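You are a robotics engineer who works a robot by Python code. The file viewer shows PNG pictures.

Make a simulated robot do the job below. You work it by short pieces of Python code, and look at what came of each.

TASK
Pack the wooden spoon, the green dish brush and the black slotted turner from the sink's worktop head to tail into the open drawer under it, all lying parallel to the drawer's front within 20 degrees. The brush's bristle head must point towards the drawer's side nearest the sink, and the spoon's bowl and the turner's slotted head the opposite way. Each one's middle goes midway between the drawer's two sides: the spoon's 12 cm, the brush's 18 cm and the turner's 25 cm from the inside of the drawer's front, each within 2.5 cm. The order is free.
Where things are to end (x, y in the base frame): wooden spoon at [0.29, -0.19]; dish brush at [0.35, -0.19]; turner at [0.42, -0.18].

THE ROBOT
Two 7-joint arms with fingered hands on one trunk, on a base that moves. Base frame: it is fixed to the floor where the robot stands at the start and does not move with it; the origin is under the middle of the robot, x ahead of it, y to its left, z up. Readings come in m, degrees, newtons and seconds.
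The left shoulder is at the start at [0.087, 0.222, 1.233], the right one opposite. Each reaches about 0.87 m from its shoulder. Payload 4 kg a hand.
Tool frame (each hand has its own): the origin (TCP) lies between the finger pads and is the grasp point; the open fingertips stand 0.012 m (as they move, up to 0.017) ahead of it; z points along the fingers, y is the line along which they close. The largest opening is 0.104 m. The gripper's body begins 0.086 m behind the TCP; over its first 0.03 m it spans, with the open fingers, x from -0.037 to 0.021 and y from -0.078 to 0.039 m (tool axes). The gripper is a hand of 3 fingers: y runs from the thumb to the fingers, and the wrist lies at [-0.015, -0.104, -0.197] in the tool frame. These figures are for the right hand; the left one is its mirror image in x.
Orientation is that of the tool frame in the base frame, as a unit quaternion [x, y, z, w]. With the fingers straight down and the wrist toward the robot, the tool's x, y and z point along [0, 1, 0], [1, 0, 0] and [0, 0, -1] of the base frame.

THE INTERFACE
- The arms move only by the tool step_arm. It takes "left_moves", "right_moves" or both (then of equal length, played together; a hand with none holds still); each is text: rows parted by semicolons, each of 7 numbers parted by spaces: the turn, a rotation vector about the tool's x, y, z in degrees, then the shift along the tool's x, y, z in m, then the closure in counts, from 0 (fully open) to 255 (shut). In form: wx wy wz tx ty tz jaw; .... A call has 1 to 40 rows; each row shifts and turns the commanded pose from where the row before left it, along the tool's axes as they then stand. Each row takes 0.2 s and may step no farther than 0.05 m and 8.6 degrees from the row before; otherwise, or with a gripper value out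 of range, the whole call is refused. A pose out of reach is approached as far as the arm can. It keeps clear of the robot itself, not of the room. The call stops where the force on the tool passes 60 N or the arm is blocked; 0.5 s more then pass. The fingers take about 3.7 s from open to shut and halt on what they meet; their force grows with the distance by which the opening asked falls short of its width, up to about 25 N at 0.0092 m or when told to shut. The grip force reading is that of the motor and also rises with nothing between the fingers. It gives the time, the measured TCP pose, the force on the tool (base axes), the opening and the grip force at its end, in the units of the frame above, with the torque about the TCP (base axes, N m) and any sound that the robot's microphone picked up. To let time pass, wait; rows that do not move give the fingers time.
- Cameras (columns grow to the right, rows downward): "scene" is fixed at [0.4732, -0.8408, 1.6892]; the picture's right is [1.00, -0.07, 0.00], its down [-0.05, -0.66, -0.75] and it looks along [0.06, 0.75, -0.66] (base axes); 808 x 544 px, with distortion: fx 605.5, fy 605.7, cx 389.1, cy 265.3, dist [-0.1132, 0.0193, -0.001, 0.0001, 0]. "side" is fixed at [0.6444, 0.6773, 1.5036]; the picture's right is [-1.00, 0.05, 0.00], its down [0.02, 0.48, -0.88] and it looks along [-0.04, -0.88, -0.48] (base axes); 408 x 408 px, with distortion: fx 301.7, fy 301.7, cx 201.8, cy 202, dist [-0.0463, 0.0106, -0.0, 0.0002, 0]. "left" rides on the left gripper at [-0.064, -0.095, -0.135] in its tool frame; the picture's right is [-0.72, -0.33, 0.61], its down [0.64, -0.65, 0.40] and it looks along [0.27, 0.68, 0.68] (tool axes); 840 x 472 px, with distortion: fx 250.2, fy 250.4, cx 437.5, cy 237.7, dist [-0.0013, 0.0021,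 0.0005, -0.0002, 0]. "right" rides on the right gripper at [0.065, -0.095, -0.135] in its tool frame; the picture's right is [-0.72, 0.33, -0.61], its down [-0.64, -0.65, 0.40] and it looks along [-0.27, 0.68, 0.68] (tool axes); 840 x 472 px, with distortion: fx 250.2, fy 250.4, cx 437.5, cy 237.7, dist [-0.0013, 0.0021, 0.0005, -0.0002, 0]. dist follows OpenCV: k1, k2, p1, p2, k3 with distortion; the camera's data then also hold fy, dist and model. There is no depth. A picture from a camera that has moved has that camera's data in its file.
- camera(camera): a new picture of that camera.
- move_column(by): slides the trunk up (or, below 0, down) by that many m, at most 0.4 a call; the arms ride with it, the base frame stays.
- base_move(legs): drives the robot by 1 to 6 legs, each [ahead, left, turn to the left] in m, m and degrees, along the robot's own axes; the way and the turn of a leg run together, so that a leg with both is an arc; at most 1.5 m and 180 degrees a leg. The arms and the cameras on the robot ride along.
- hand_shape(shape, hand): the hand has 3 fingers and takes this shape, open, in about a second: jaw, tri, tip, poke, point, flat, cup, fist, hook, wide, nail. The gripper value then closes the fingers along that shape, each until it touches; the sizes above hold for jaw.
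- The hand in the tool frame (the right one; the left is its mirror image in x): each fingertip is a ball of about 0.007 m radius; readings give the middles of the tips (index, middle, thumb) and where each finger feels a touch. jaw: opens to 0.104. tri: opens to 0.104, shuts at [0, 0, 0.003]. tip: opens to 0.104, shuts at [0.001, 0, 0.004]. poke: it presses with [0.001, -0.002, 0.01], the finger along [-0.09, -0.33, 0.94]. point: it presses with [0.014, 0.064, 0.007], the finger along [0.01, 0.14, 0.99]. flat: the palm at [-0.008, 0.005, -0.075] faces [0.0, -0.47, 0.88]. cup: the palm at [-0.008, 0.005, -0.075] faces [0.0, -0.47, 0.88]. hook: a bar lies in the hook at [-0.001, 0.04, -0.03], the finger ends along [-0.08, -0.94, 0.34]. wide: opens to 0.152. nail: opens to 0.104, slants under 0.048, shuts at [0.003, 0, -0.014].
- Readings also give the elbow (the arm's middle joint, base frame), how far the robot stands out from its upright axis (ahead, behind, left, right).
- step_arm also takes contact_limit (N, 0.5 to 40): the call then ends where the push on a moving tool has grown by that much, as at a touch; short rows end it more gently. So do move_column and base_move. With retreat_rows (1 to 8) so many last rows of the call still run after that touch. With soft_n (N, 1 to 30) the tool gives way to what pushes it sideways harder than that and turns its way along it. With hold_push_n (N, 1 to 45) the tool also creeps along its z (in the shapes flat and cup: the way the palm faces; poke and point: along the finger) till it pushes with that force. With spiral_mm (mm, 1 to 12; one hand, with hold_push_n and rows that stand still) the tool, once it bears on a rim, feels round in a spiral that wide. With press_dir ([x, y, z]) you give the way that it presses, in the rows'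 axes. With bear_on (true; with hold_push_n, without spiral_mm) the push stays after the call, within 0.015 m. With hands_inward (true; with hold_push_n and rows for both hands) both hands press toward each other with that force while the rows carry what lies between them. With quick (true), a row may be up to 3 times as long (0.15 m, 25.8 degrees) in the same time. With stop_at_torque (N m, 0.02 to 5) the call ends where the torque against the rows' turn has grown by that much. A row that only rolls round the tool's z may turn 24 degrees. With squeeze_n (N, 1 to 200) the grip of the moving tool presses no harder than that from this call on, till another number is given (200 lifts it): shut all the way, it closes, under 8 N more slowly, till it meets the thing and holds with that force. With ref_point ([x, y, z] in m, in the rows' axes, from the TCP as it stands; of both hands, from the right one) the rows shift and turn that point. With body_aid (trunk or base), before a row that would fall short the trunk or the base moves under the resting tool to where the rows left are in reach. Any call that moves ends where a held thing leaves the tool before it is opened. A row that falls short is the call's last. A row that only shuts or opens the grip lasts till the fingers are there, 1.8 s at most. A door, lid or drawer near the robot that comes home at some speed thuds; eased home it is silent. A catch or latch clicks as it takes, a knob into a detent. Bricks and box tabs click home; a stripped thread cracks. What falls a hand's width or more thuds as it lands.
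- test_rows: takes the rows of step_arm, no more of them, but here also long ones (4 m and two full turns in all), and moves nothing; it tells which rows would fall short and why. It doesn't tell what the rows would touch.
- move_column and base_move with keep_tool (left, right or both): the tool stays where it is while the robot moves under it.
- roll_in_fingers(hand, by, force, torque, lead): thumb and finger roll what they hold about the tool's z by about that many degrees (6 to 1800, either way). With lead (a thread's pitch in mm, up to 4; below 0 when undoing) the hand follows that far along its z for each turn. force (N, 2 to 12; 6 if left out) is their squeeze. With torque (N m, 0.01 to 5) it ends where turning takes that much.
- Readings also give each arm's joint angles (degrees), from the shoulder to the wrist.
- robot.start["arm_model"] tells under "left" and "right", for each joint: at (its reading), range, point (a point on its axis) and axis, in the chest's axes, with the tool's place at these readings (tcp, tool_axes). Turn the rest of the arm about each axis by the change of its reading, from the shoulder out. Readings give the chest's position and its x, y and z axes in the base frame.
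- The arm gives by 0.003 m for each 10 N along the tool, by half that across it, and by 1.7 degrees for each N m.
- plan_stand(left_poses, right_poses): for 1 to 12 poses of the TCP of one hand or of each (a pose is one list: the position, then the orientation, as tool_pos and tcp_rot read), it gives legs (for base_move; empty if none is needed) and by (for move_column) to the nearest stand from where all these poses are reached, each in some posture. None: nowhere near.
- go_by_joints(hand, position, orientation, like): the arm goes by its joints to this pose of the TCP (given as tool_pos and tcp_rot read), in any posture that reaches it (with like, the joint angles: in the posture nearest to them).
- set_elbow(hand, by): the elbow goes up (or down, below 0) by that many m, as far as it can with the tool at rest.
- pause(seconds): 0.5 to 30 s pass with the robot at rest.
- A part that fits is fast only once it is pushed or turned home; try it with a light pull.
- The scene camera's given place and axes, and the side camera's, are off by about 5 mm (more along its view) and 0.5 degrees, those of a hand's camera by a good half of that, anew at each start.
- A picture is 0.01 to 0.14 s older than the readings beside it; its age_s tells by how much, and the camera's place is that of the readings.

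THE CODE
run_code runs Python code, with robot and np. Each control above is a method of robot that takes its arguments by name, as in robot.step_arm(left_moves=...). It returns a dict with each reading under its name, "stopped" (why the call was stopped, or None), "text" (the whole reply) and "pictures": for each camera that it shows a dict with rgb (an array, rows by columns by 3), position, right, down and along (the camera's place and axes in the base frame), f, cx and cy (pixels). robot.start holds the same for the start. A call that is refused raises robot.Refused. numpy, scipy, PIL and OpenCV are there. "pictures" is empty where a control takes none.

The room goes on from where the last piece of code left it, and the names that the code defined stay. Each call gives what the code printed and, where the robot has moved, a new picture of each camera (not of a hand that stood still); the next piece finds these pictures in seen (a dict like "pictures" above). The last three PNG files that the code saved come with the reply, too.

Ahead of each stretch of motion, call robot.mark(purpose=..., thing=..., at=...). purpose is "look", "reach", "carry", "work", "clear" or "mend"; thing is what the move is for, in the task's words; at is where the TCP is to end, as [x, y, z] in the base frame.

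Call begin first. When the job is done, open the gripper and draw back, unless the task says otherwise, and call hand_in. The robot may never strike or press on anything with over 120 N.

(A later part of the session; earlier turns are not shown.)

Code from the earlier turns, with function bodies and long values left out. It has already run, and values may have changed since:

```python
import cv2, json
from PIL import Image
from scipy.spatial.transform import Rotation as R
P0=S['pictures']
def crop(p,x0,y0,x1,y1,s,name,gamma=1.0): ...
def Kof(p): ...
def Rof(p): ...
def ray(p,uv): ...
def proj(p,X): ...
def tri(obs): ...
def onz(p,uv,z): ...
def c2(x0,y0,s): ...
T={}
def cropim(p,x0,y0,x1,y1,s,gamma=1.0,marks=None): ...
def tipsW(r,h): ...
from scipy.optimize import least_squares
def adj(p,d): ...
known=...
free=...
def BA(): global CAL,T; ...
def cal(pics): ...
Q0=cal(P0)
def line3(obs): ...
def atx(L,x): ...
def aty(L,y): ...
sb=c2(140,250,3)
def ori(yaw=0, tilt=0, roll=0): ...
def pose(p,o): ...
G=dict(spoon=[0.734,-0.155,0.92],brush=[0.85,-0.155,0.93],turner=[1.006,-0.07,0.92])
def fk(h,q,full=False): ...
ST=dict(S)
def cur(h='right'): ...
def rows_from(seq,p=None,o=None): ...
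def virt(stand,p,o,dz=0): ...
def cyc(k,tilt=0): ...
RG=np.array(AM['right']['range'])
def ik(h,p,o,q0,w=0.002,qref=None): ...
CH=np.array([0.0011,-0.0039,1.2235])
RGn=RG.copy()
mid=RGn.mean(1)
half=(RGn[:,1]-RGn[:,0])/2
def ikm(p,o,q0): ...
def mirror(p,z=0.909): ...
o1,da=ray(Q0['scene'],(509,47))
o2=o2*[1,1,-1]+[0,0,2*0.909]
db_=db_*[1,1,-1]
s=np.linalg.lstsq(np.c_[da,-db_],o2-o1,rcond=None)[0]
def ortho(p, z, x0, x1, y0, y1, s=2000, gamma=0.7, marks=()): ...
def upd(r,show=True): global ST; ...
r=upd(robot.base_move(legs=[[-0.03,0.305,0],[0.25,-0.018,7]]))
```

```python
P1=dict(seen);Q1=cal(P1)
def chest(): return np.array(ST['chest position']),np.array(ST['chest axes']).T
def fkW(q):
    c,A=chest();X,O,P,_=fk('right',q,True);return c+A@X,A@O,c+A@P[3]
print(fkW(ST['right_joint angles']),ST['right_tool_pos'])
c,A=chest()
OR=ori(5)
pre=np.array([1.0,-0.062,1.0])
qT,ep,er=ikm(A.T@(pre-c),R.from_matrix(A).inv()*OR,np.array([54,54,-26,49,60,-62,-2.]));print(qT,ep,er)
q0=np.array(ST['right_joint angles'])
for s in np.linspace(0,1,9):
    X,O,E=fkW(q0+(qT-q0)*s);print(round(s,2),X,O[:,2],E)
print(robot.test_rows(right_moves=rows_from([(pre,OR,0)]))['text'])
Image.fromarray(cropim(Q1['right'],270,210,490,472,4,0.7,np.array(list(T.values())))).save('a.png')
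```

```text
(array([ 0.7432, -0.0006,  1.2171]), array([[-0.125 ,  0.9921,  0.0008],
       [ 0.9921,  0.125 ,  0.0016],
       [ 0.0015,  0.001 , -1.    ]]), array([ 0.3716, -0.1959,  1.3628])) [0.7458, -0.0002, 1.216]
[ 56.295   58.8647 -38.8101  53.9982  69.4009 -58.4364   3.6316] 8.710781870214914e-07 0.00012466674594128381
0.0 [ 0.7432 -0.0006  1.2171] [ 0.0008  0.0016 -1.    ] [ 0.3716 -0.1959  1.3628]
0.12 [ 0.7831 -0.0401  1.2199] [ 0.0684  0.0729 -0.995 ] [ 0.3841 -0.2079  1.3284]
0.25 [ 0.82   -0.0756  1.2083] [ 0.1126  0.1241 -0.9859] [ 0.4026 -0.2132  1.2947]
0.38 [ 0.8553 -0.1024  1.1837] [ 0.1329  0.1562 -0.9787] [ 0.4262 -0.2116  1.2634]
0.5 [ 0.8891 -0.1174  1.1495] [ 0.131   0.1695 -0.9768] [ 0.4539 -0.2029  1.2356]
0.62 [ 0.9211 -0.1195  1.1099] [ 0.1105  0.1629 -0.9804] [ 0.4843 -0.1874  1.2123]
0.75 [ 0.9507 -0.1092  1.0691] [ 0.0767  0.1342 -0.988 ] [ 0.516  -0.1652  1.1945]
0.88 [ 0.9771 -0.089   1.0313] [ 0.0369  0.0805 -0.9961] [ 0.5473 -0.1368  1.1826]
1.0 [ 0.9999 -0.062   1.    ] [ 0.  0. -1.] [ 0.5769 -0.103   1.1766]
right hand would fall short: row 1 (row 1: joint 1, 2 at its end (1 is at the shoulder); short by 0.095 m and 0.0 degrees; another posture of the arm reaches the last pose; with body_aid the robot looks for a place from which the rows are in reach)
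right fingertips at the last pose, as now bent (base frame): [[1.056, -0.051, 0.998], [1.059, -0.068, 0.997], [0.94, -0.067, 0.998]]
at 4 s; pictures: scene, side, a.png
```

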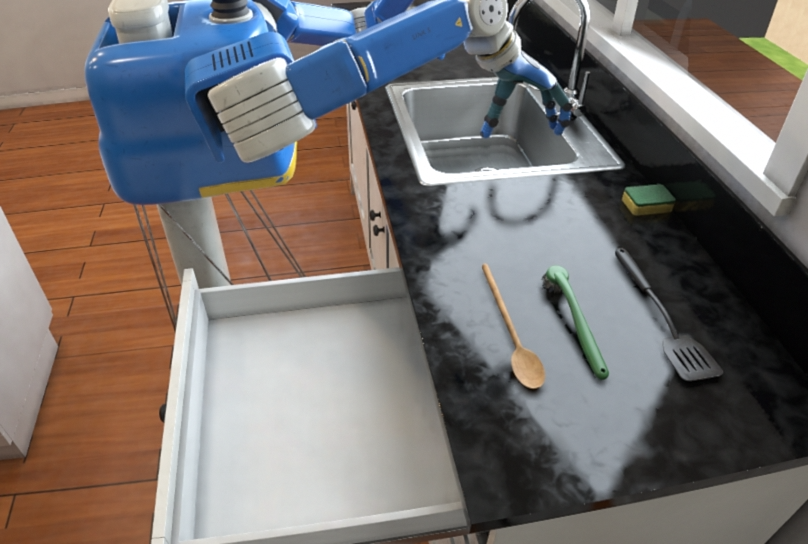

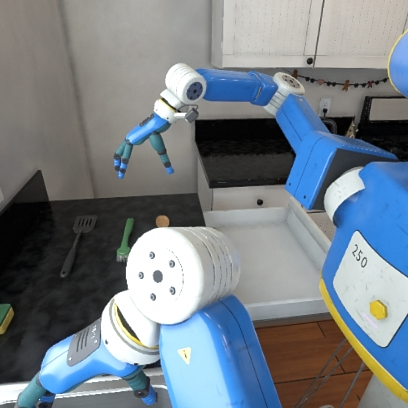

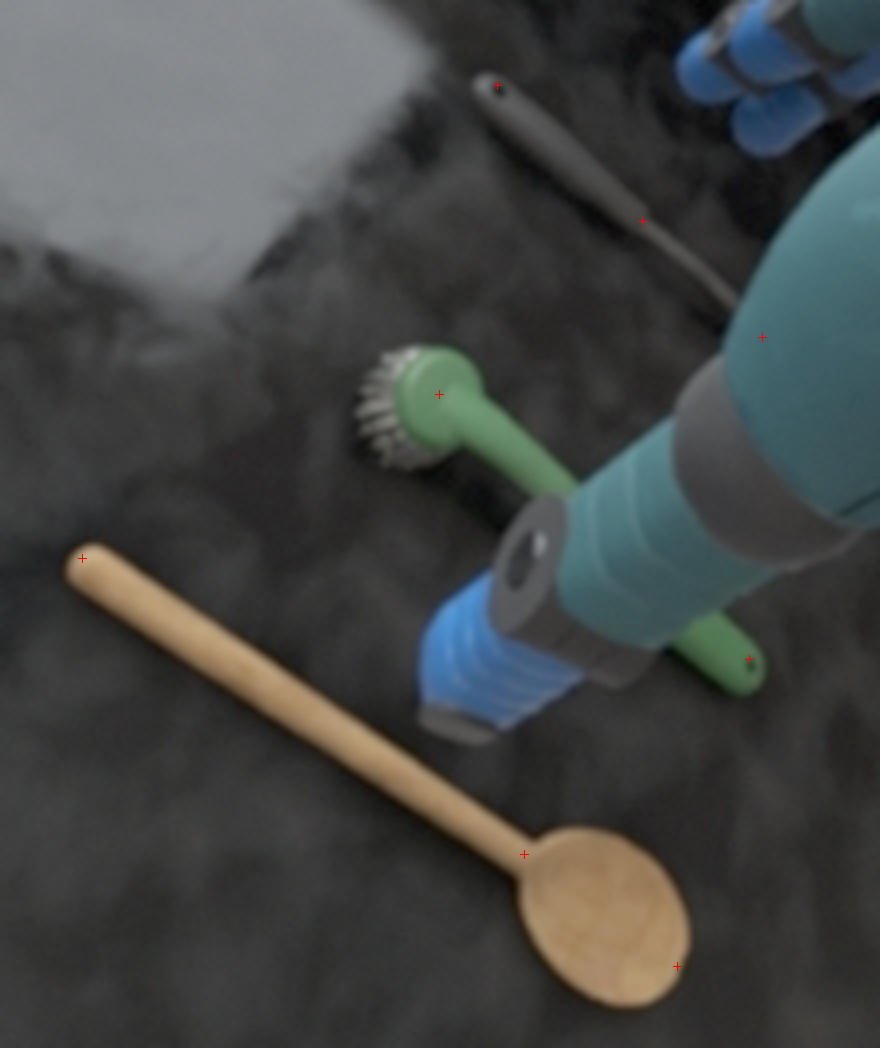

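```python
pre=np.array([0.995,-0.062,1.04])
qT,ep,er=ik('right',A.T@(pre-c),R.from_matrix(A).inv()*OR,np.array([52,58,-22,54,60,-68,2.]));print(qT,ep,er)
robot.mark(purpose='reach',thing='black slotted turner',at=[1.005,-0.064,0.925])
r=upd(robot.go_by_joints(hand='right',position=pre.tolist(),orientation=OR.as_quat().tolist(),like=qT.tolist()))
g=np.array([1.005,-0.064,0.922])
seq=[(g,OR,0),(g+[0,0,.07],OR,0),([0.75,-0.12,1.0],OR,0),([0.55,-0.14,0.97],OR,0),([0.47,-0.13,0.93],OR,0),([0.42,-0.117,0.84],OR,0),([0.418,-0.115,0.777],OR,0)]
print(robot.test_rows(right_moves=rows_from(seq))['text'])
```

```text
[ 54.3337  55.7399 -23.2667  56.5771  59.2143 -68.4761   1.8153] 6.490666995481554e-09 2.8795106937956166e-06
t: 7.3
right_tool_pos: [0.9958, -0.0623, 1.0401]
right_tcp_rot: [0.675, 0.738, 0.0, -0.001]
right_ft_force: [-0.3, -0.2, -0.1]
right_ft_torque: [0.03, 0.0, -0.04]
right_opening: 0.1037
right_finger_force: 0.1
right_shape: jaw
right_fingertips: [[0.0055, 0.0587, 0.0035], [-0.0114, 0.0593, 0.0041], [0.0002, -0.0594, 0.0016]]
right_joint angles: [53.5, 56.1, -21.9, 58.2, 58.7, -69.4, 2.2]
right_elbow: [0.5762, -0.0979, 1.1631]
trunk travel left (down, up): [-0.639, 0.301]
robot x, y, heading: [0.2153, 0.2986, 7.2]
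stands out: [0.805, 0.346, 0.431, 0.535]
chest position: [0.2176, 0.302, 1.2218]
chest axes: [[0.9921, 0.1252, -0.0029], [-0.1252, 0.9921, 0.0011], [0.003, -0.0007, 1.0]]
every row is in reach
right fingertips at the last pose, as now bent (base frame): [[0.475, -0.103, 0.773], [0.477, -0.12, 0.772], [0.359, -0.119, 0.774]]
at 7 s; pictures: scene, right, side
```

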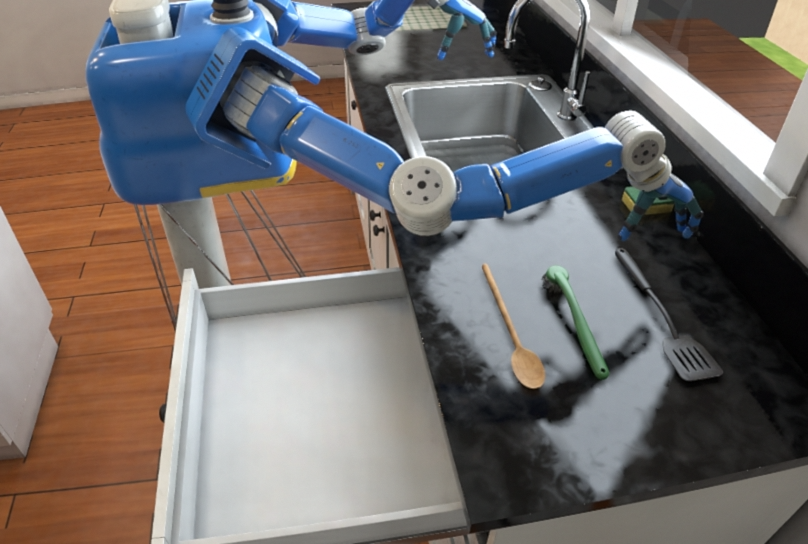

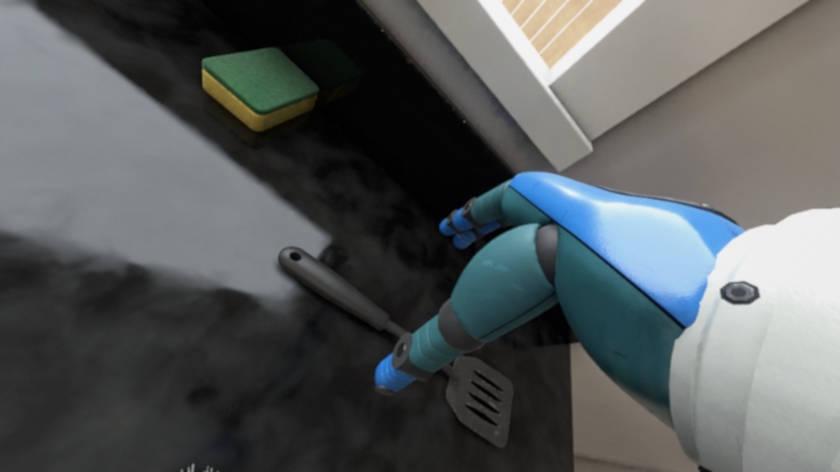

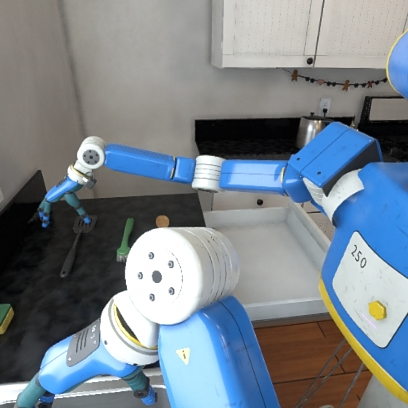

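```python
P2=dict(seen);Q2=cal(P2);R2=dict(ST)
Image.fromarray(cropim(Q2['right'],260,220,530,460,4,0.6,np.array(list(T.values())))).save('a.png')
Image.fromarray(cropim(Q2['scene'],600,190,720,310,8,0.6,np.vstack([tipsW(ST,'right'),list(T.values())]))).save('b.png')
Image.fromarray(ortho(Q2['right'],0.922,0.93,1.10,-0.31,0.06,2800,0.6)).save('c.png')
```

```text
at 7 s; pictures: a.png, b.png, c.png
```

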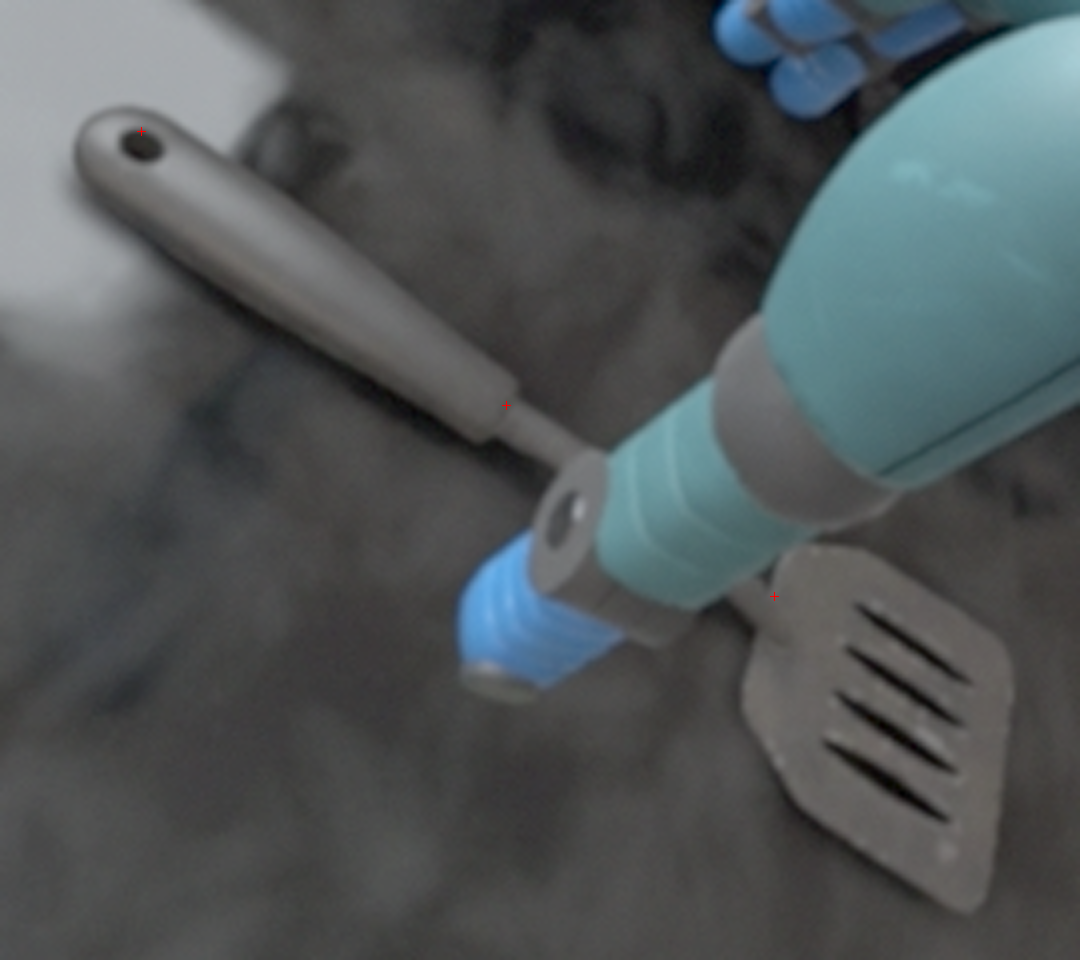

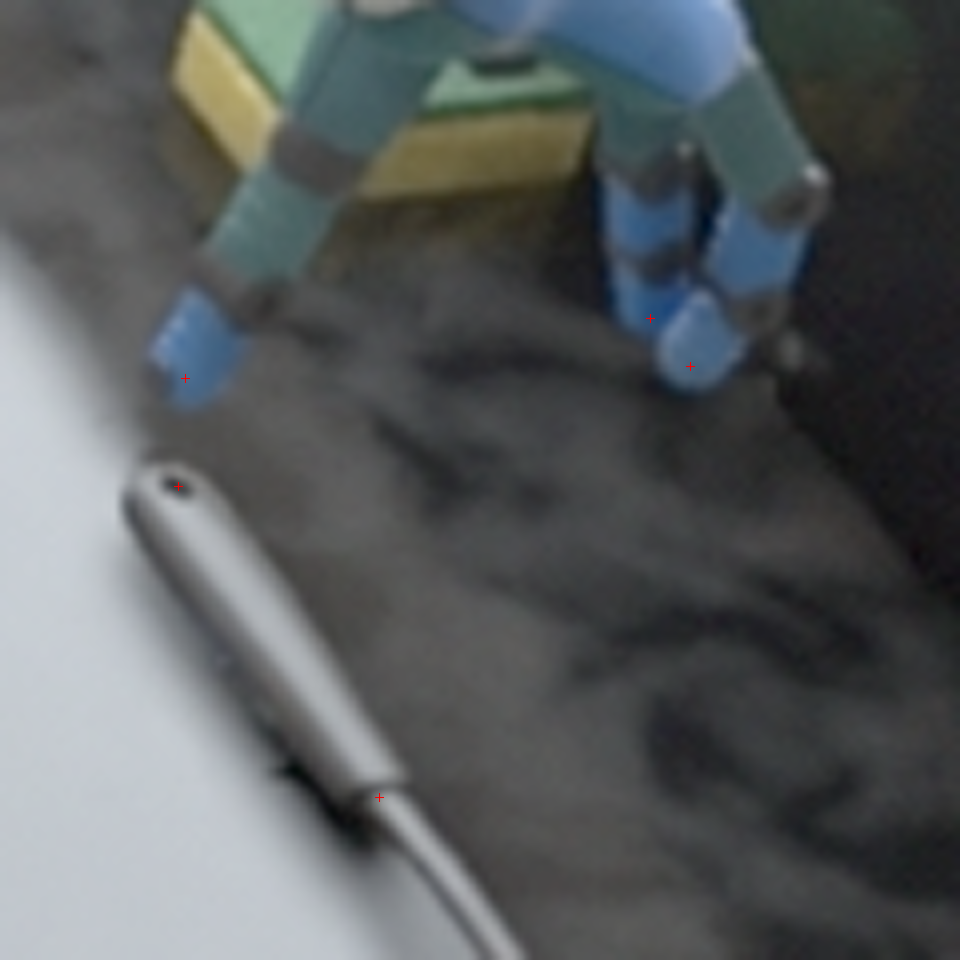

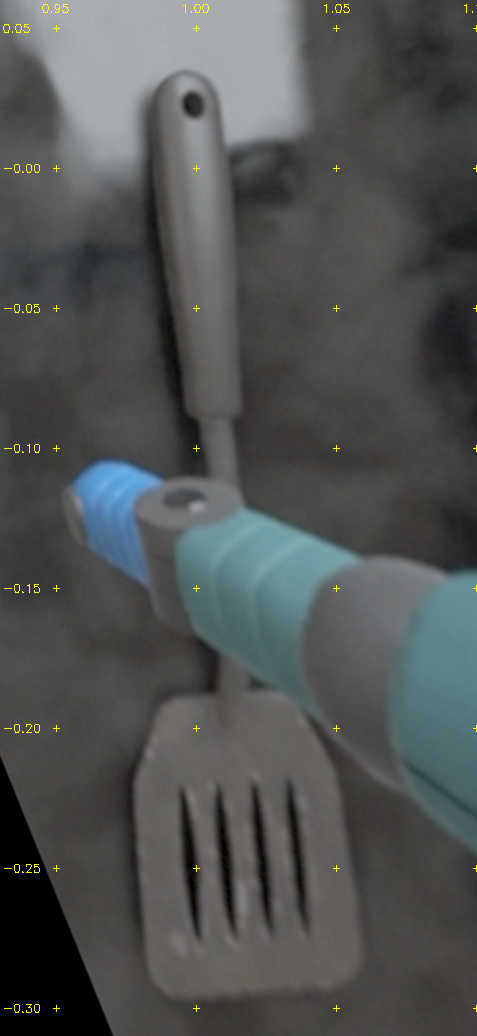

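```python
a2=c2(260,220,4);a1=c2(270,210,4);b2=c2(600,190,8)
free['turner_hole']+=[('right',P2['right'],a2(142,145),0.7),('right',P1['right'],a1(499,89),0.7)]
free['turner_ferr']+=[('right',P2['right'],a2(503,417),1.0)]
free['brush_hole']+=[('right',P1['right'],a1(750,664),0.7)]
free['spoon_end']+=[('right',P1['right'],a1(86,565),1.0)]
free['spoon_neck']+=[('right',P1['right'],a1(526,862),1.0)]
t2=tipsW(R2,'right');known+=[('scene',P2['scene'],t2[1],b2(692,360),0.7),('scene',P2['scene'],t2[2],b2(190,375),0.7)]
BA()
from scipy.interpolate import CubicSpline, PchipInterpolator
def path(wps,vmax=0.04,amax=0.012,p0=None,v_end=0.0,rad=0.04):
    """rows along a corner-rounded polyline with eased speed (m per row)"""
    if p0 is None: p0=cur()[0]
    W=[np.array(p0,float)]+[np.array(w,float) for w in wps]; pts_=[W[0]]
    for i in range(1,len(W)-1):
        a=W[i]-W[i-1];b=W[i+1]-W[i];la,lb_=np.linalg.norm(a),np.linalg.norm(b)
        s=W[i]-a/la*min(rad,la*0.5);e_=W[i]+b/lb_*min(rad,lb_*0.5)
        for t in np.linspace(0,1,15): pts_.append((1-t)**2*s+2*t*(1-t)*W[i]+t*t*e_)
    pts_.append(W[-1]);pts_=np.array(pts_)
    sl=np.r_[0,np.cumsum(np.linalg.norm(np.diff(pts_,axis=0),axis=1))];Lt=sl[-1]
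    ss=np.linspace(0,Lt,2000);sm=(ss[1:]+ss[:-1])/2
    v=np.minimum(vmax,np.minimum(np.sqrt(2*amax*sm),np.sqrt(v_end**2+2*amax*(Lt-sm))))
    tt=np.r_[0,np.cumsum(np.diff(ss)/v)];n=int(np.ceil(tt[-1]))
    sk=np.interp(np.arange(1,n+1)*tt[-1]/n,tt,ss)
    return np.c_[[np.interp(sk,sl,pts_[:,i]) for i in range(3)]].T
JAW=0
def mk(wps,o=None,jaw=None,**kw):
    Pp=path(wps,**kw);n=len(Pp);o0=cur()[1];o=OR if o is None else o
    dv=(o0.inv()*o).as_rotvec();j=JAW if jaw is None else jaw
    return [(Pp[i],o0*R.from_rotvec(dv*(i+1)/n),j) for i in range(n)]
def run(seq,**kw):
    global JAW
    r=robot.step_arm(right_moves=rows_from(seq),**kw);JAW=seq[-1][2];return upd(r)
robot.mark(purpose='reach',thing='black slotted turner',at=[1.004,-0.065,0.924])
r=run(mk([[1.0035,-0.065,0.98],[1.004,-0.065,0.94]],jaw=145,vmax=0.013,amax=0.006))
```

```text
scene [-0.0775 -0.0468 -0.2132] [-0.0017  0.0011  0.0033]
side [ 0.164  -0.026   0.2749] [ 0.0026  0.0014 -0.0025]
left [-0.2302 -0.5998 -0.0966] [ 0.0017 -0.0003 -0.0063]
right [0.062  0.1007 0.0236] [0.001  0.0014 0.0039]
spoon_end [0.7195 0.0103 0.9183] [0.001  0.0009 0.0014]
spoon_neck [ 0.736  -0.1986  0.9196] [0.001  0.001  0.0013]
spoon_tip [ 0.7401 -0.2858  0.9213] [0.0017 0.0016 0.0022]
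brush_hole [ 0.8586 -0.2624  0.9247] [0.0011 0.001  0.0014]
brush_head [ 0.8397 -0.0498  0.945 ] [0.0023 0.0018 0.0025]
turner_hole [0.9976 0.0227 0.927 ] [0.0011 0.0008 0.0015]
turner_ferr [ 1.0048 -0.0879  0.9262] [0.0012 0.0009 0.0015]
turner_neck [ 1.0191 -0.1956  0.9151] [0.0027 0.002  0.0027]
rms 0.508415648514208 2.4990805290882885
t: 9.6
right_tool_pos: [1.0038, -0.0647, 0.9402]
right_tcp_rot: [0.675, 0.738, 0.0, -0.001]
right_ft_force: [1.0, 0.2, 0.6]
right_ft_torque: [0.04, 0.02, -0.01]
right_opening: 0.0442
right_finger_force: 0.0
right_shape: jaw
right_fingertips: [[0.0055, 0.029, 0.0038], [-0.0104, 0.0294, 0.0021], [0.0004, -0.0303, 0.003]]
right_joint angles: [48.8, 50.1, -22.6, 50.6, 56.9, -58.8, -2.1]
right_elbow: [0.5731, -0.0822, 1.122]
right joints allow a turn about the tool's z of: [80.0, -20.0]
trunk travel left (down, up): [-0.639, 0.301]
robot x, y, heading: [0.2153, 0.2986, 7.2]
stands out: [0.801, 0.346, 0.432, 0.525]
chest position: [0.2178, 0.3021, 1.2218]
chest axes: [[0.9921, 0.1251, -0.0031], [-0.1251, 0.9921, 0.001], [0.0032, -0.0006, 1.0]]
at 10 s; pictures: scene, right, side
```

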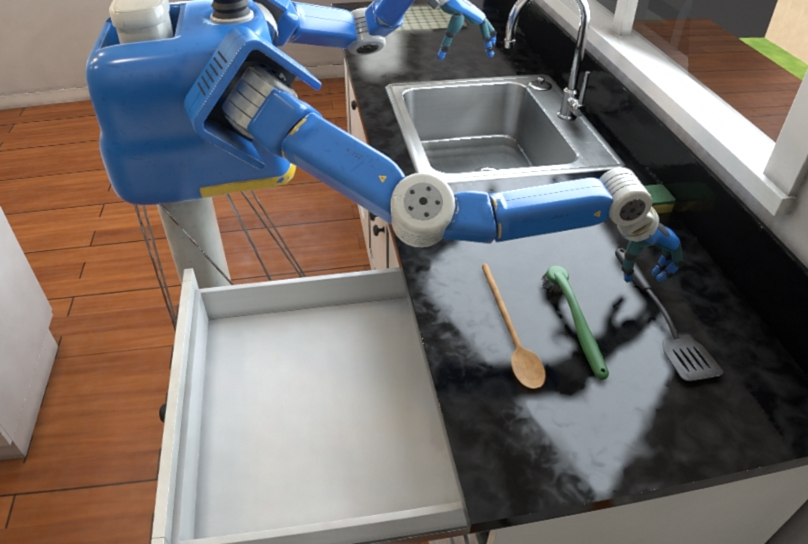

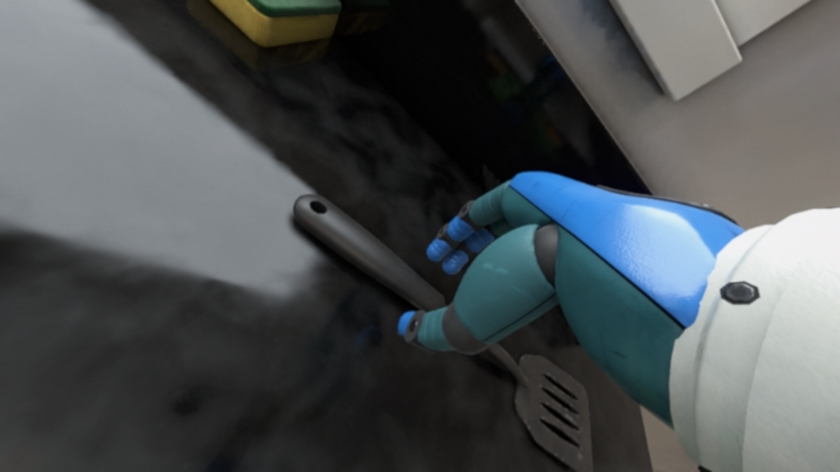

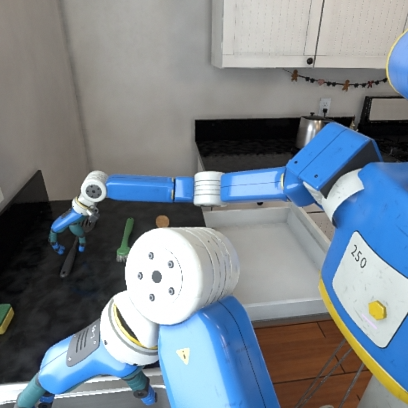

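```python
P3=dict(seen);Q3=cal(P3)
print(proj(Q3['right'],T['turner_hole']))
r=run(mk([[1.0032,-0.065,0.922]],vmax=0.005,amax=0.004),contact_limit=3)
if r['stopped'] is None:
    p,o=cur()
    r=run([(p,o,255),(p,o,255)],squeeze_n=18)
```

```text
[[314.9356 204.5879]]
t: 10.9
right_tool_pos: [1.0043, -0.0651, 0.9234]
right_tcp_rot: [0.675, 0.738, 0.0, -0.001]
right_ft_force: [0.0, -1.1, 0.9]
right_ft_torque: [0.01, -0.05, -0.01]
right_opening: 0.0443
right_finger_force: 0.1
right_shape: jaw
right_fingertips: [[0.0055, 0.029, 0.0038], [-0.0104, 0.0294, 0.0021], [0.0004, -0.0303, 0.003]]
right_touch: [[0.0097, 0.0299, 0.0115], -, -]
right_joint angles: [48.0, 48.9, -22.7, 48.9, 56.8, -56.8, -3.1]
right_elbow: [0.5764, -0.0793, 1.1175]
right joints allow a turn about the tool's z of: [80.0, -20.0]
trunk travel left (down, up): [-0.639, 0.301]
robot x, y, heading: [0.2153, 0.2986, 7.2]
stands out: [0.8, 0.346, 0.432, 0.523]
chest position: [0.2176, 0.3021, 1.2218]
chest axes: [[0.9921, 0.1251, -0.003], [-0.1251, 0.9921, 0.001], [0.0031, -0.0006, 1.0]]
t: 13.2
right_tool_pos: [1.0044, -0.065, 0.9238]
right_tcp_rot: [0.675, 0.738, 0.001, -0.001]
right_ft_force: [0.2, 0.1, 1.2]
right_mean force: [-0.02, 0.04, 0.95]
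right_ft_torque: [0.04, -0.01, 0.02]
right_opening: 0.0132
right_finger_force: 18.1
right_shape: jaw
right_fingertips: [[0.006, 0.0123, 0.0037], [-0.0108, 0.014, 0.0029], [0.0003, -0.0151, 0.0033]]
right_touch: [[0.0074, 0.011, 0.0051], [-0.011, 0.009, 0.0031], [0.0002, -0.011, 0.0024]]
right_joint angles: [47.9, 48.9, -22.6, 49.0, 56.8, -56.8, -3.1]
right_elbow: [0.5764, -0.0793, 1.1175]
right joints allow a turn about the tool's z of: [80.0, -20.0]
trunk travel left (down, up): [-0.639, 0.301]
robot x, y, heading: [0.2153, 0.2986, 7.2]
stands out: [0.789, 0.346, 0.432, 0.523]
chest position: [0.2175, 0.3021, 1.2218]
chest axes: [[0.9921, 0.1251, -0.0029], [-0.1251, 0.9921, 0.0009], [0.0029, -0.0006, 1.0]]
at 13 s; pictures: scene, right, side
```

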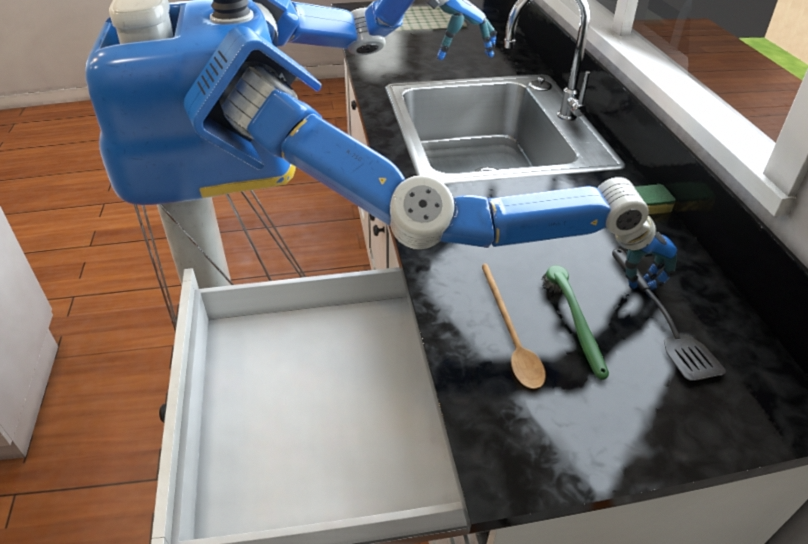

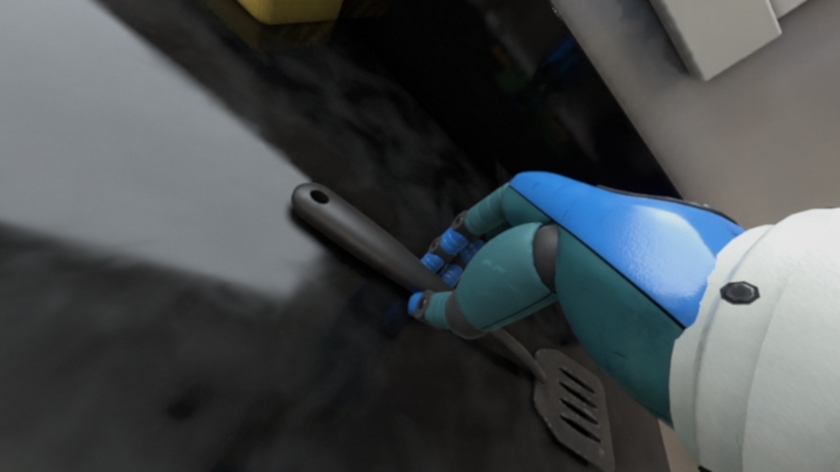

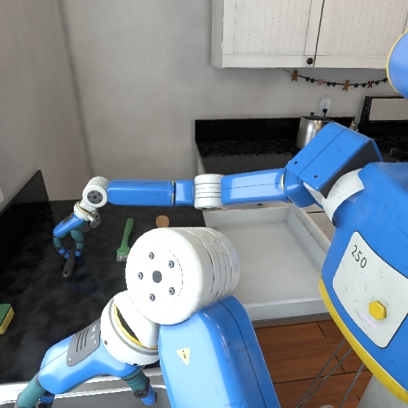

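```python
P4=dict(seen);R4=dict(ST)
robot.mark(purpose='carry',thing='black slotted turner',at=[0.418,-0.116,0.778])
r=run(mk([[1.004,-0.065,0.975],[0.97,-0.072,1.005]],vmax=0.02,amax=0.007))
```

```text
t: 15.1
right_tool_pos: [0.9689, -0.0711, 1.0048]
right_tcp_rot: [0.678, 0.735, -0.001, 0.004]
right_ft_force: [-0.3, -0.3, -1.2]
right_ft_torque: [0.04, 0.06, -0.01]
right_opening: 0.0123
right_finger_force: 18.0
right_shape: jaw
right_fingertips: [[0.006, 0.0123, 0.0037], [-0.0095, 0.0141, 0.0039], [0.0013, -0.0161, 0.0028]]
right_touch: [[0.0072, 0.0086, 0.0045], [-0.0104, 0.0081, 0.003], [0.0014, -0.0105, 0.003]]
right_joint angles: [44.0, 58.1, -18.9, 67.5, 57.6, -67.5, 5.9]
right_elbow: [0.5493, -0.1203, 1.1384]
right joints allow a turn about the tool's z of: [100.0, -50.0]
trunk travel left (down, up): [-0.639, 0.301]
robot x, y, heading: [0.2153, 0.2987, 7.2]
stands out: [0.754, 0.346, 0.431, 0.547]
chest position: [0.2177, 0.3018, 1.2217]
chest axes: [[0.9921, 0.1251, -0.003], [-0.1251, 0.9921, 0.0013], [0.0031, -0.0009, 1.0]]
at 15 s; pictures: scene, right, side
```

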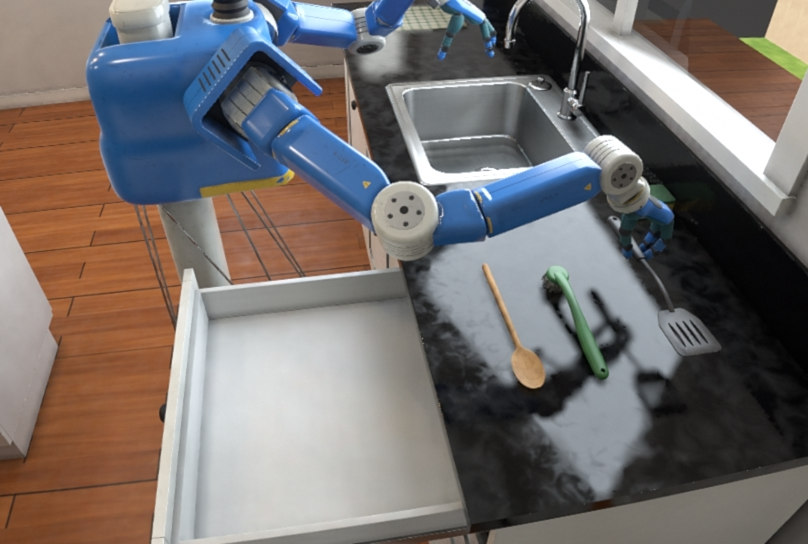

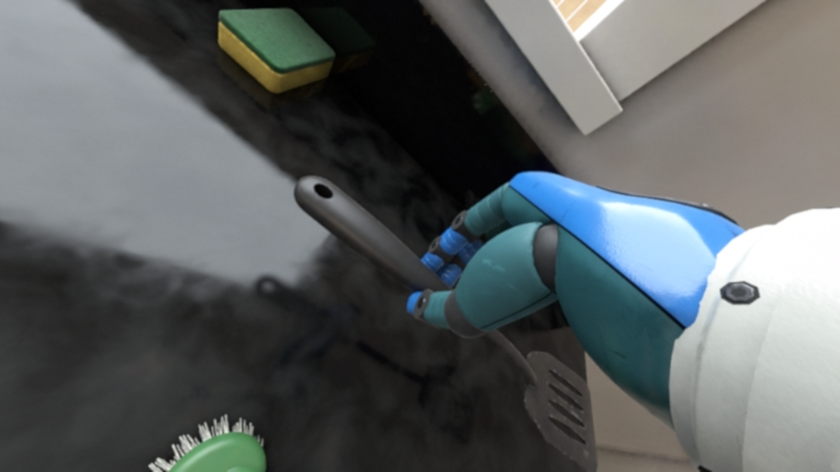

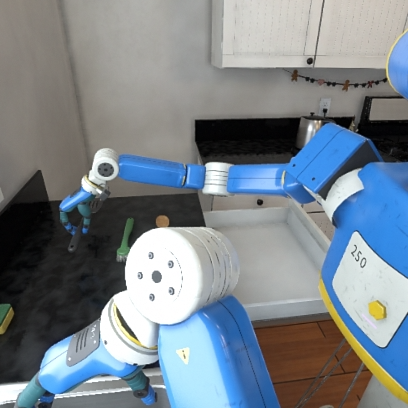

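```python
P5=dict(seen);Q5=cal(P5);R5=dict(ST)
Image.fromarray(cropim(Q5['right'],280,160,620,472,3,0.6)).save('a.png')
Image.fromarray(cropim(Q5['scene'],595,200,735,365,6,0.6)).save('b.png')
Image.fromarray(cropim(Q5['side'],50,185,120,260,12,0.6)).save('c.png')
```

```text
at 15 s; pictures: a.png, b.png, c.png
```

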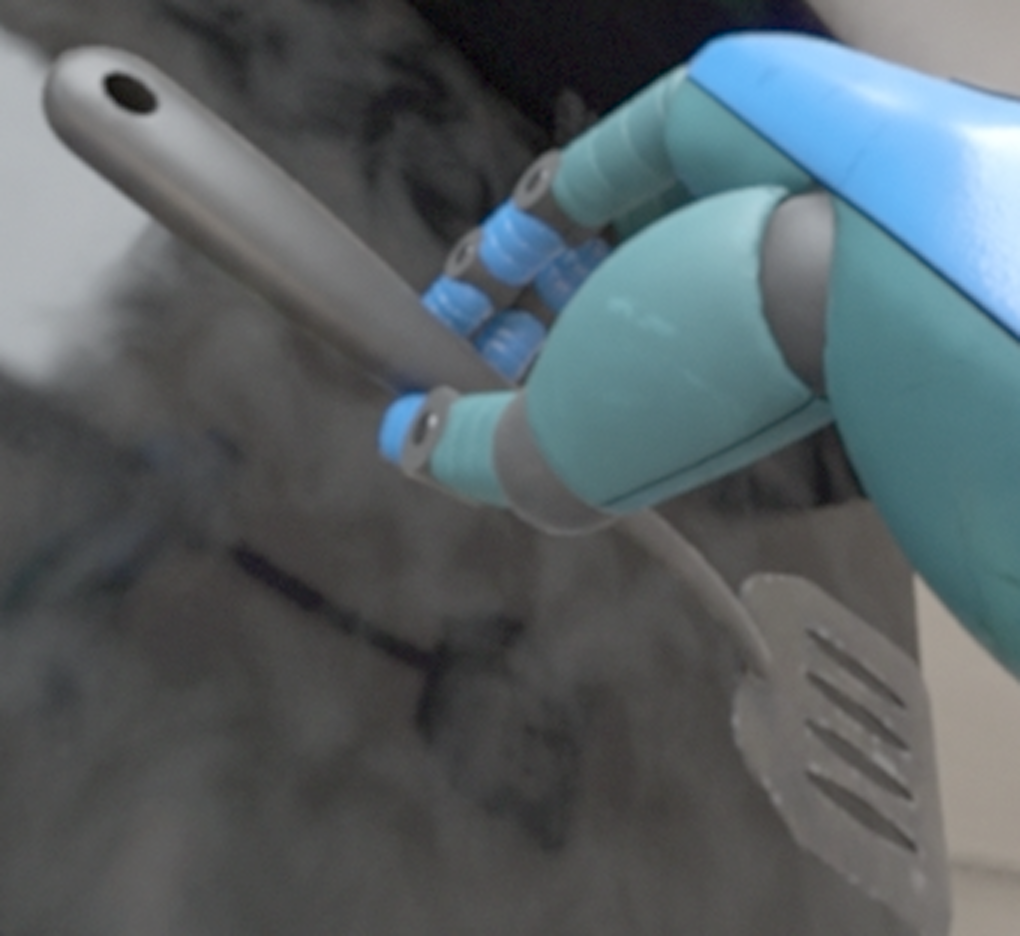

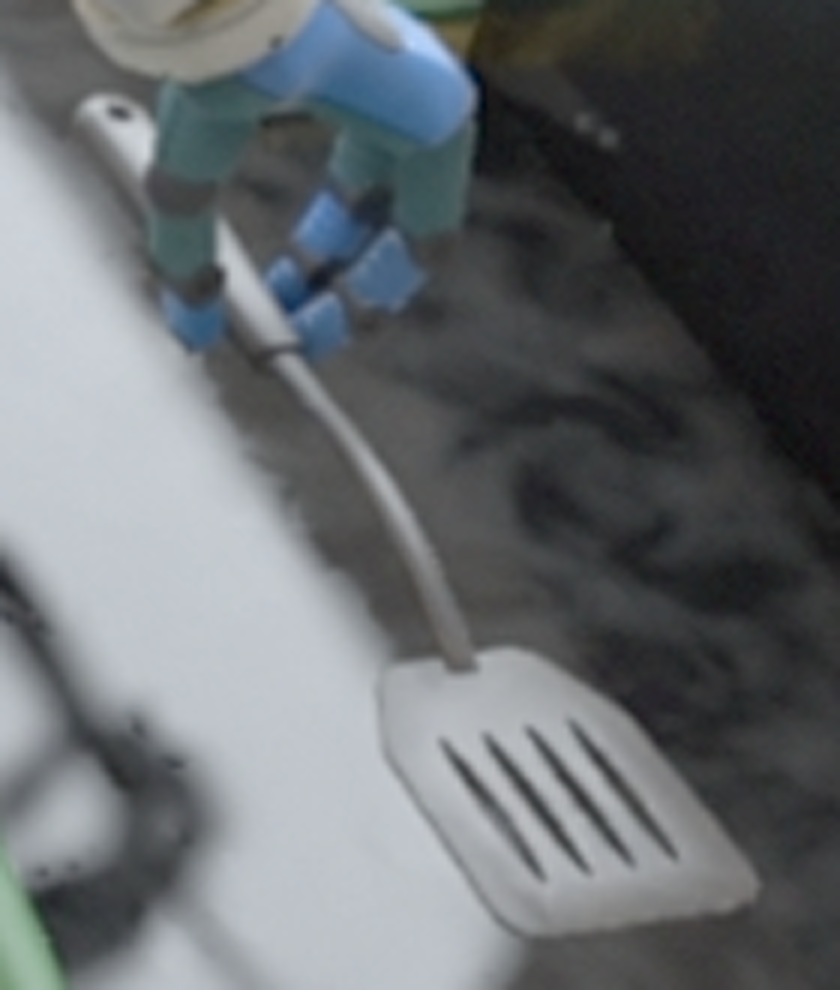

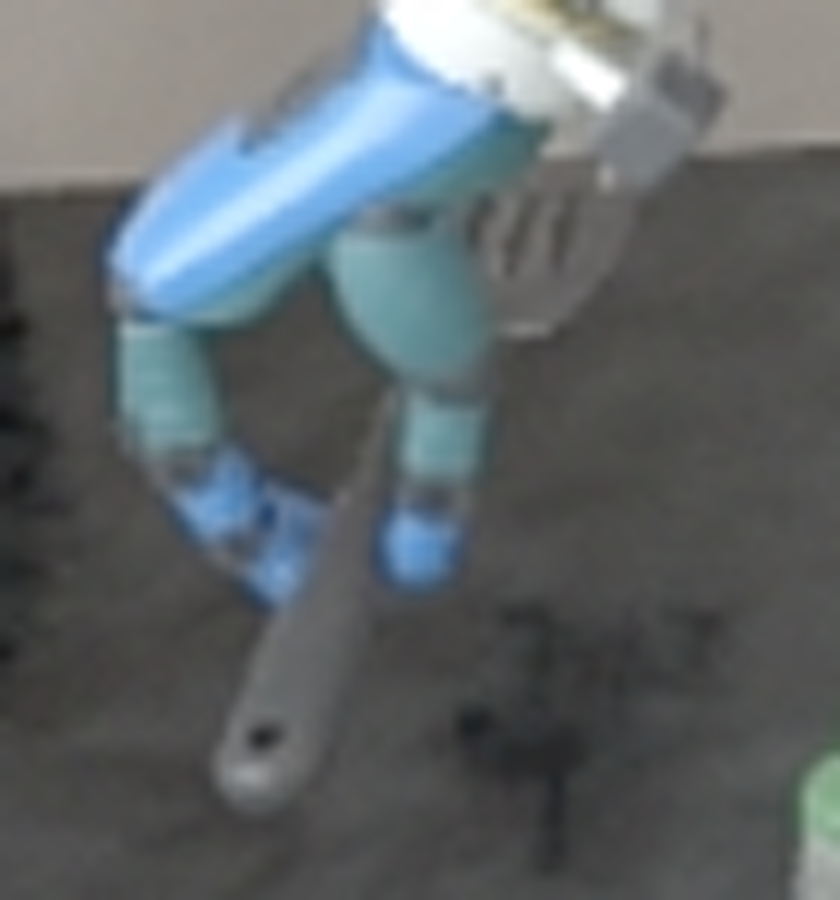

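```python
a5=c2(280,160,3);b5=c2(595,200,6);c5=c2(50,185,12)
H,e_=tri([(Q5['right'],a5(131,93)),(Q5['scene'],b5(120,114)),(Q5['side'],c5(264,738))]);print(H,e_)
N_,e_=tri([(Q5['right'],a5(762,674)),(Q5['scene'],b5(461,668))]);print(N_,e_)
S1,e_=tri([(Q5['right'],a5(916,850)),(Q5['scene'],b5(543,882))]);print(S1,e_)
S4,e_=tri([(Q5['right'],a5(906,707)),(Q5['scene'],b5(678,860))]);print(S4,e_)
d=H-(S1+S4)/2;print('yaw',np.degrees(np.arctan2(-d[0],d[1])),'pitch',np.degrees(np.arctan2(d[2],d[1])))
d=H-N_;d0=T['turner_hole']-T['turner_neck'];print(np.degrees(np.arctan2(d[2],d[1])),np.degrees(np.arctan2(d0[2],d0[1])))
seq=mk([[0.90,-0.09,1.025],[0.72,-0.13,1.01],[0.50,-0.14,0.985],[0.425,-0.122,0.90],[0.416,-0.116,0.83]],vmax=0.04,amax=0.008,rad=0.08)
print(len(seq),robot.test_rows(right_moves=rows_from(seq))['text'])
```

```text
[0.9594 0.0166 1.0121] [[-1.7, -0.1], [0.4, 0.1], [0.0, -0.1]]
[ 0.979  -0.2067  0.9917] [[0.7, -1.0], [-0.6, 0.3]]
[ 0.9691 -0.2827  0.9924] [[0.1, -0.2], [-0.1, 0.1]]
[ 1.0084 -0.2795  0.9925] [[0.3, -0.4], [-0.3, 0.2]]
yaw 5.623040865898731 pitch 3.785490873670191
5.2352053362496385 3.1026845413160555
22 every row is in reach
right fingertips at the last pose, as now bent (base frame): [[0.427, -0.111, 0.824], [0.43, -0.126, 0.824], [0.399, -0.118, 0.825]]
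at 15 s; pictures: scene, side
```

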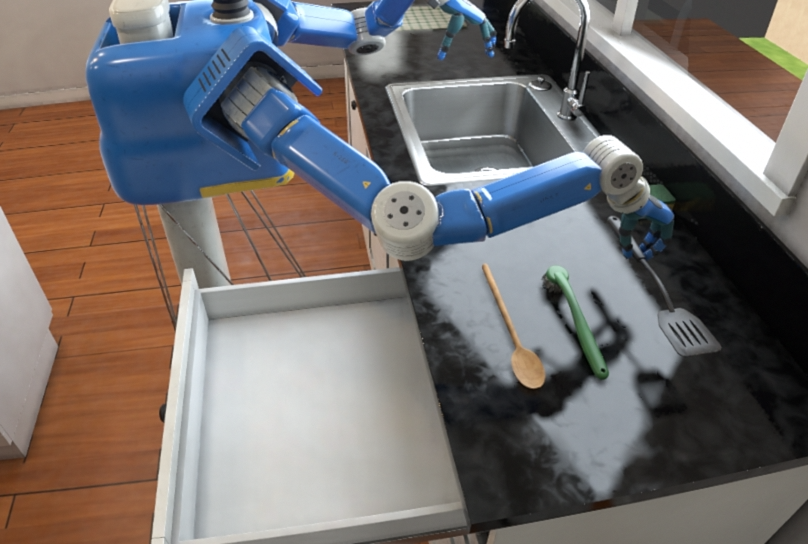

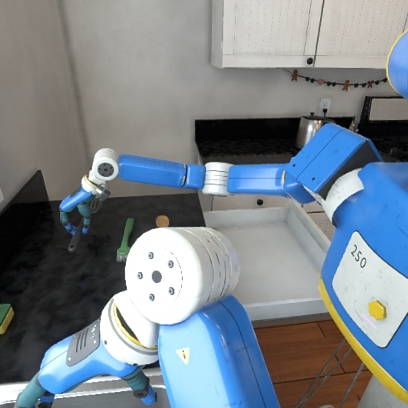

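```python
robot.mark(purpose='carry',thing='black slotted turner',at=[0.417,-0.115,0.779])
seq=mk([[0.90,-0.09,1.022],[0.72,-0.13,1.005],[0.50,-0.14,0.98],[0.425,-0.122,0.91],[0.417,-0.115,0.83]],vmax=0.036,amax=0.007,rad=0.08)
r=run(seq)
```

```text
t: 20.2
right_tool_pos: [0.4161, -0.1157, 0.8295]
right_tcp_rot: [0.675, 0.738, -0.001, -0.001]
right_ft_force: [0.4, 0.2, -1.0]
right_ft_torque: [0.03, 0.0, 0.0]
right_opening: 0.0126
right_finger_force: 18.0
right_shape: jaw
right_fingertips: [[0.006, 0.0123, 0.0037], [-0.0108, 0.0124, 0.0027], [0.0013, -0.0161, 0.0028]]
right_touch: [[0.0073, 0.0091, 0.0033], [-0.0101, 0.0079, 0.0032], [0.0006, -0.0102, 0.0033]]
right_joint angles: [-57.4, 7.0, 40.3, 133.6, 65.0, -62.3, -40.0]
right_elbow: [0.0404, 0.0372, 1.0376]
right joints allow a turn about the tool's z of: [20.0, -230.0]
trunk travel left (down, up): [-0.639, 0.301]
robot x, y, heading: [0.2153, 0.2986, 7.2]
stands out: [0.633, 0.346, 0.432, 0.505]
chest position: [0.2163, 0.3024, 1.2223]
chest axes: [[0.9922, 0.125, -0.0012], [-0.125, 0.9922, 0.0006], [0.0012, -0.0004, 1.0]]
at 20 s; pictures: scene, right, side
```

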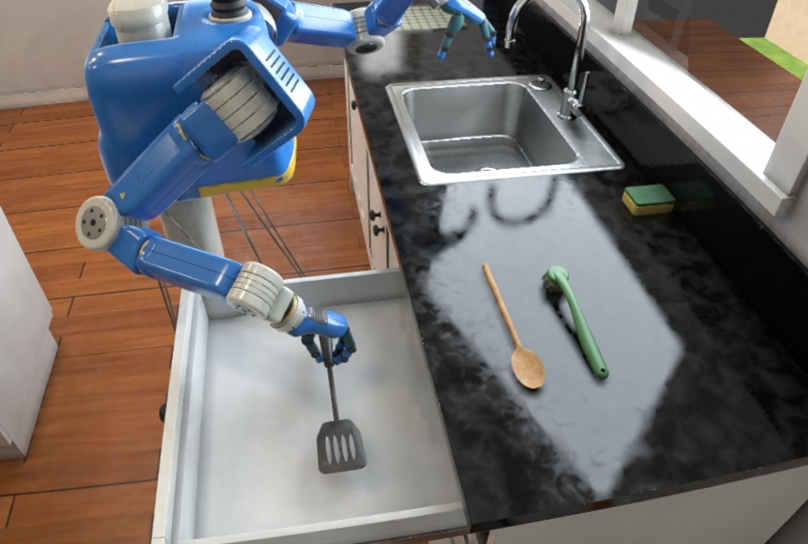

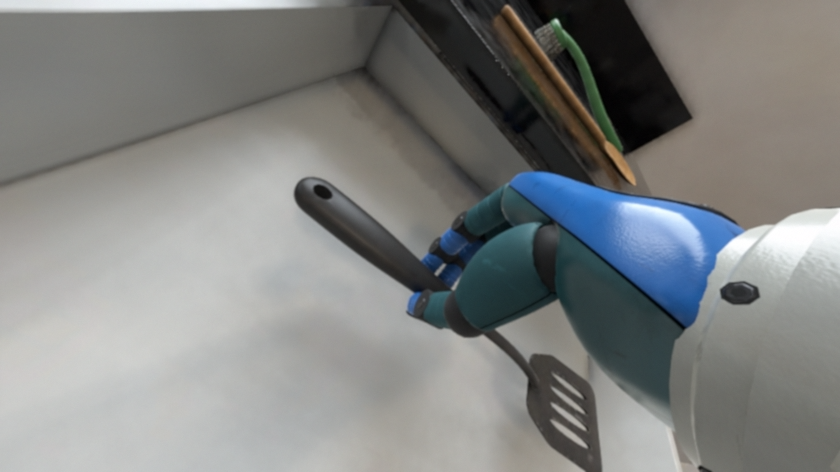

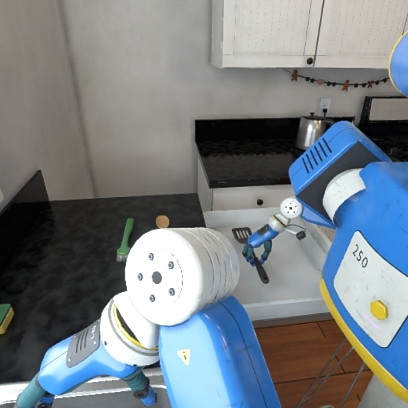

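```python
P6=dict(seen);Q6=cal(P6)
Lf=line3([(cal(P0)['scene'],sb(207,209),sb(790,142)),(Q6['right'],(0,185),(364,68))]);print(atx(Lf,0.3),atx(Lf,0.55))
r=run(mk([[0.417,-0.115,0.772]],vmax=0.005,amax=0.002),contact_limit=2.5)
```

```text
(array([0.3   , 0.0665, 0.7676]), array([ 0., -0.])) (array([0.55  , 0.0773, 0.7781]), array([0., 0.]))
t: 23.4
right_tool_pos: [0.4164, -0.1139, 0.7805]
right_tcp_rot: [0.675, 0.738, -0.002, -0.002]
right_ft_force: [0.9, 0.1, 0.1]
right_ft_torque: [0.02, 0.02, 0.01]
right_opening: 0.0117
right_finger_force: 17.7
right_shape: jaw
right_fingertips: [[0.006, 0.0123, 0.0037], [-0.0108, 0.0124, 0.0027], [-0.0008, -0.0162, 0.0036]]
right_touch: [[0.0074, 0.0084, 0.0047], [-0.0117, 0.0076, 0.0032], [-0.0001, -0.0125, 0.0035]]
right_joint angles: [-54.6, 4.8, 36.1, 126.8, 62.0, -58.3, -45.6]
right_elbow: [0.0541, 0.0506, 1.0246]
right joints allow a turn about the tool's z of: [20.0, -240.0]
trunk travel left (down, up): [-0.639, 0.301]
robot x, y, heading: [0.2153, 0.2986, 7.2]
stands out: [0.633, 0.346, 0.432, 0.504]
chest position: [0.2162, 0.3027, 1.2221]
chest axes: [[0.9921, 0.1251, -0.0012], [-0.1251, 0.9921, 0.0003], [0.0012, -0.0001, 1.0]]
stopped in row 13 (right hand): the force on the tool changed by as much as was asked; the commanded pose now lies on the row's line, as far along as the tool got
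at 23 s; pictures: scene, right, side
```

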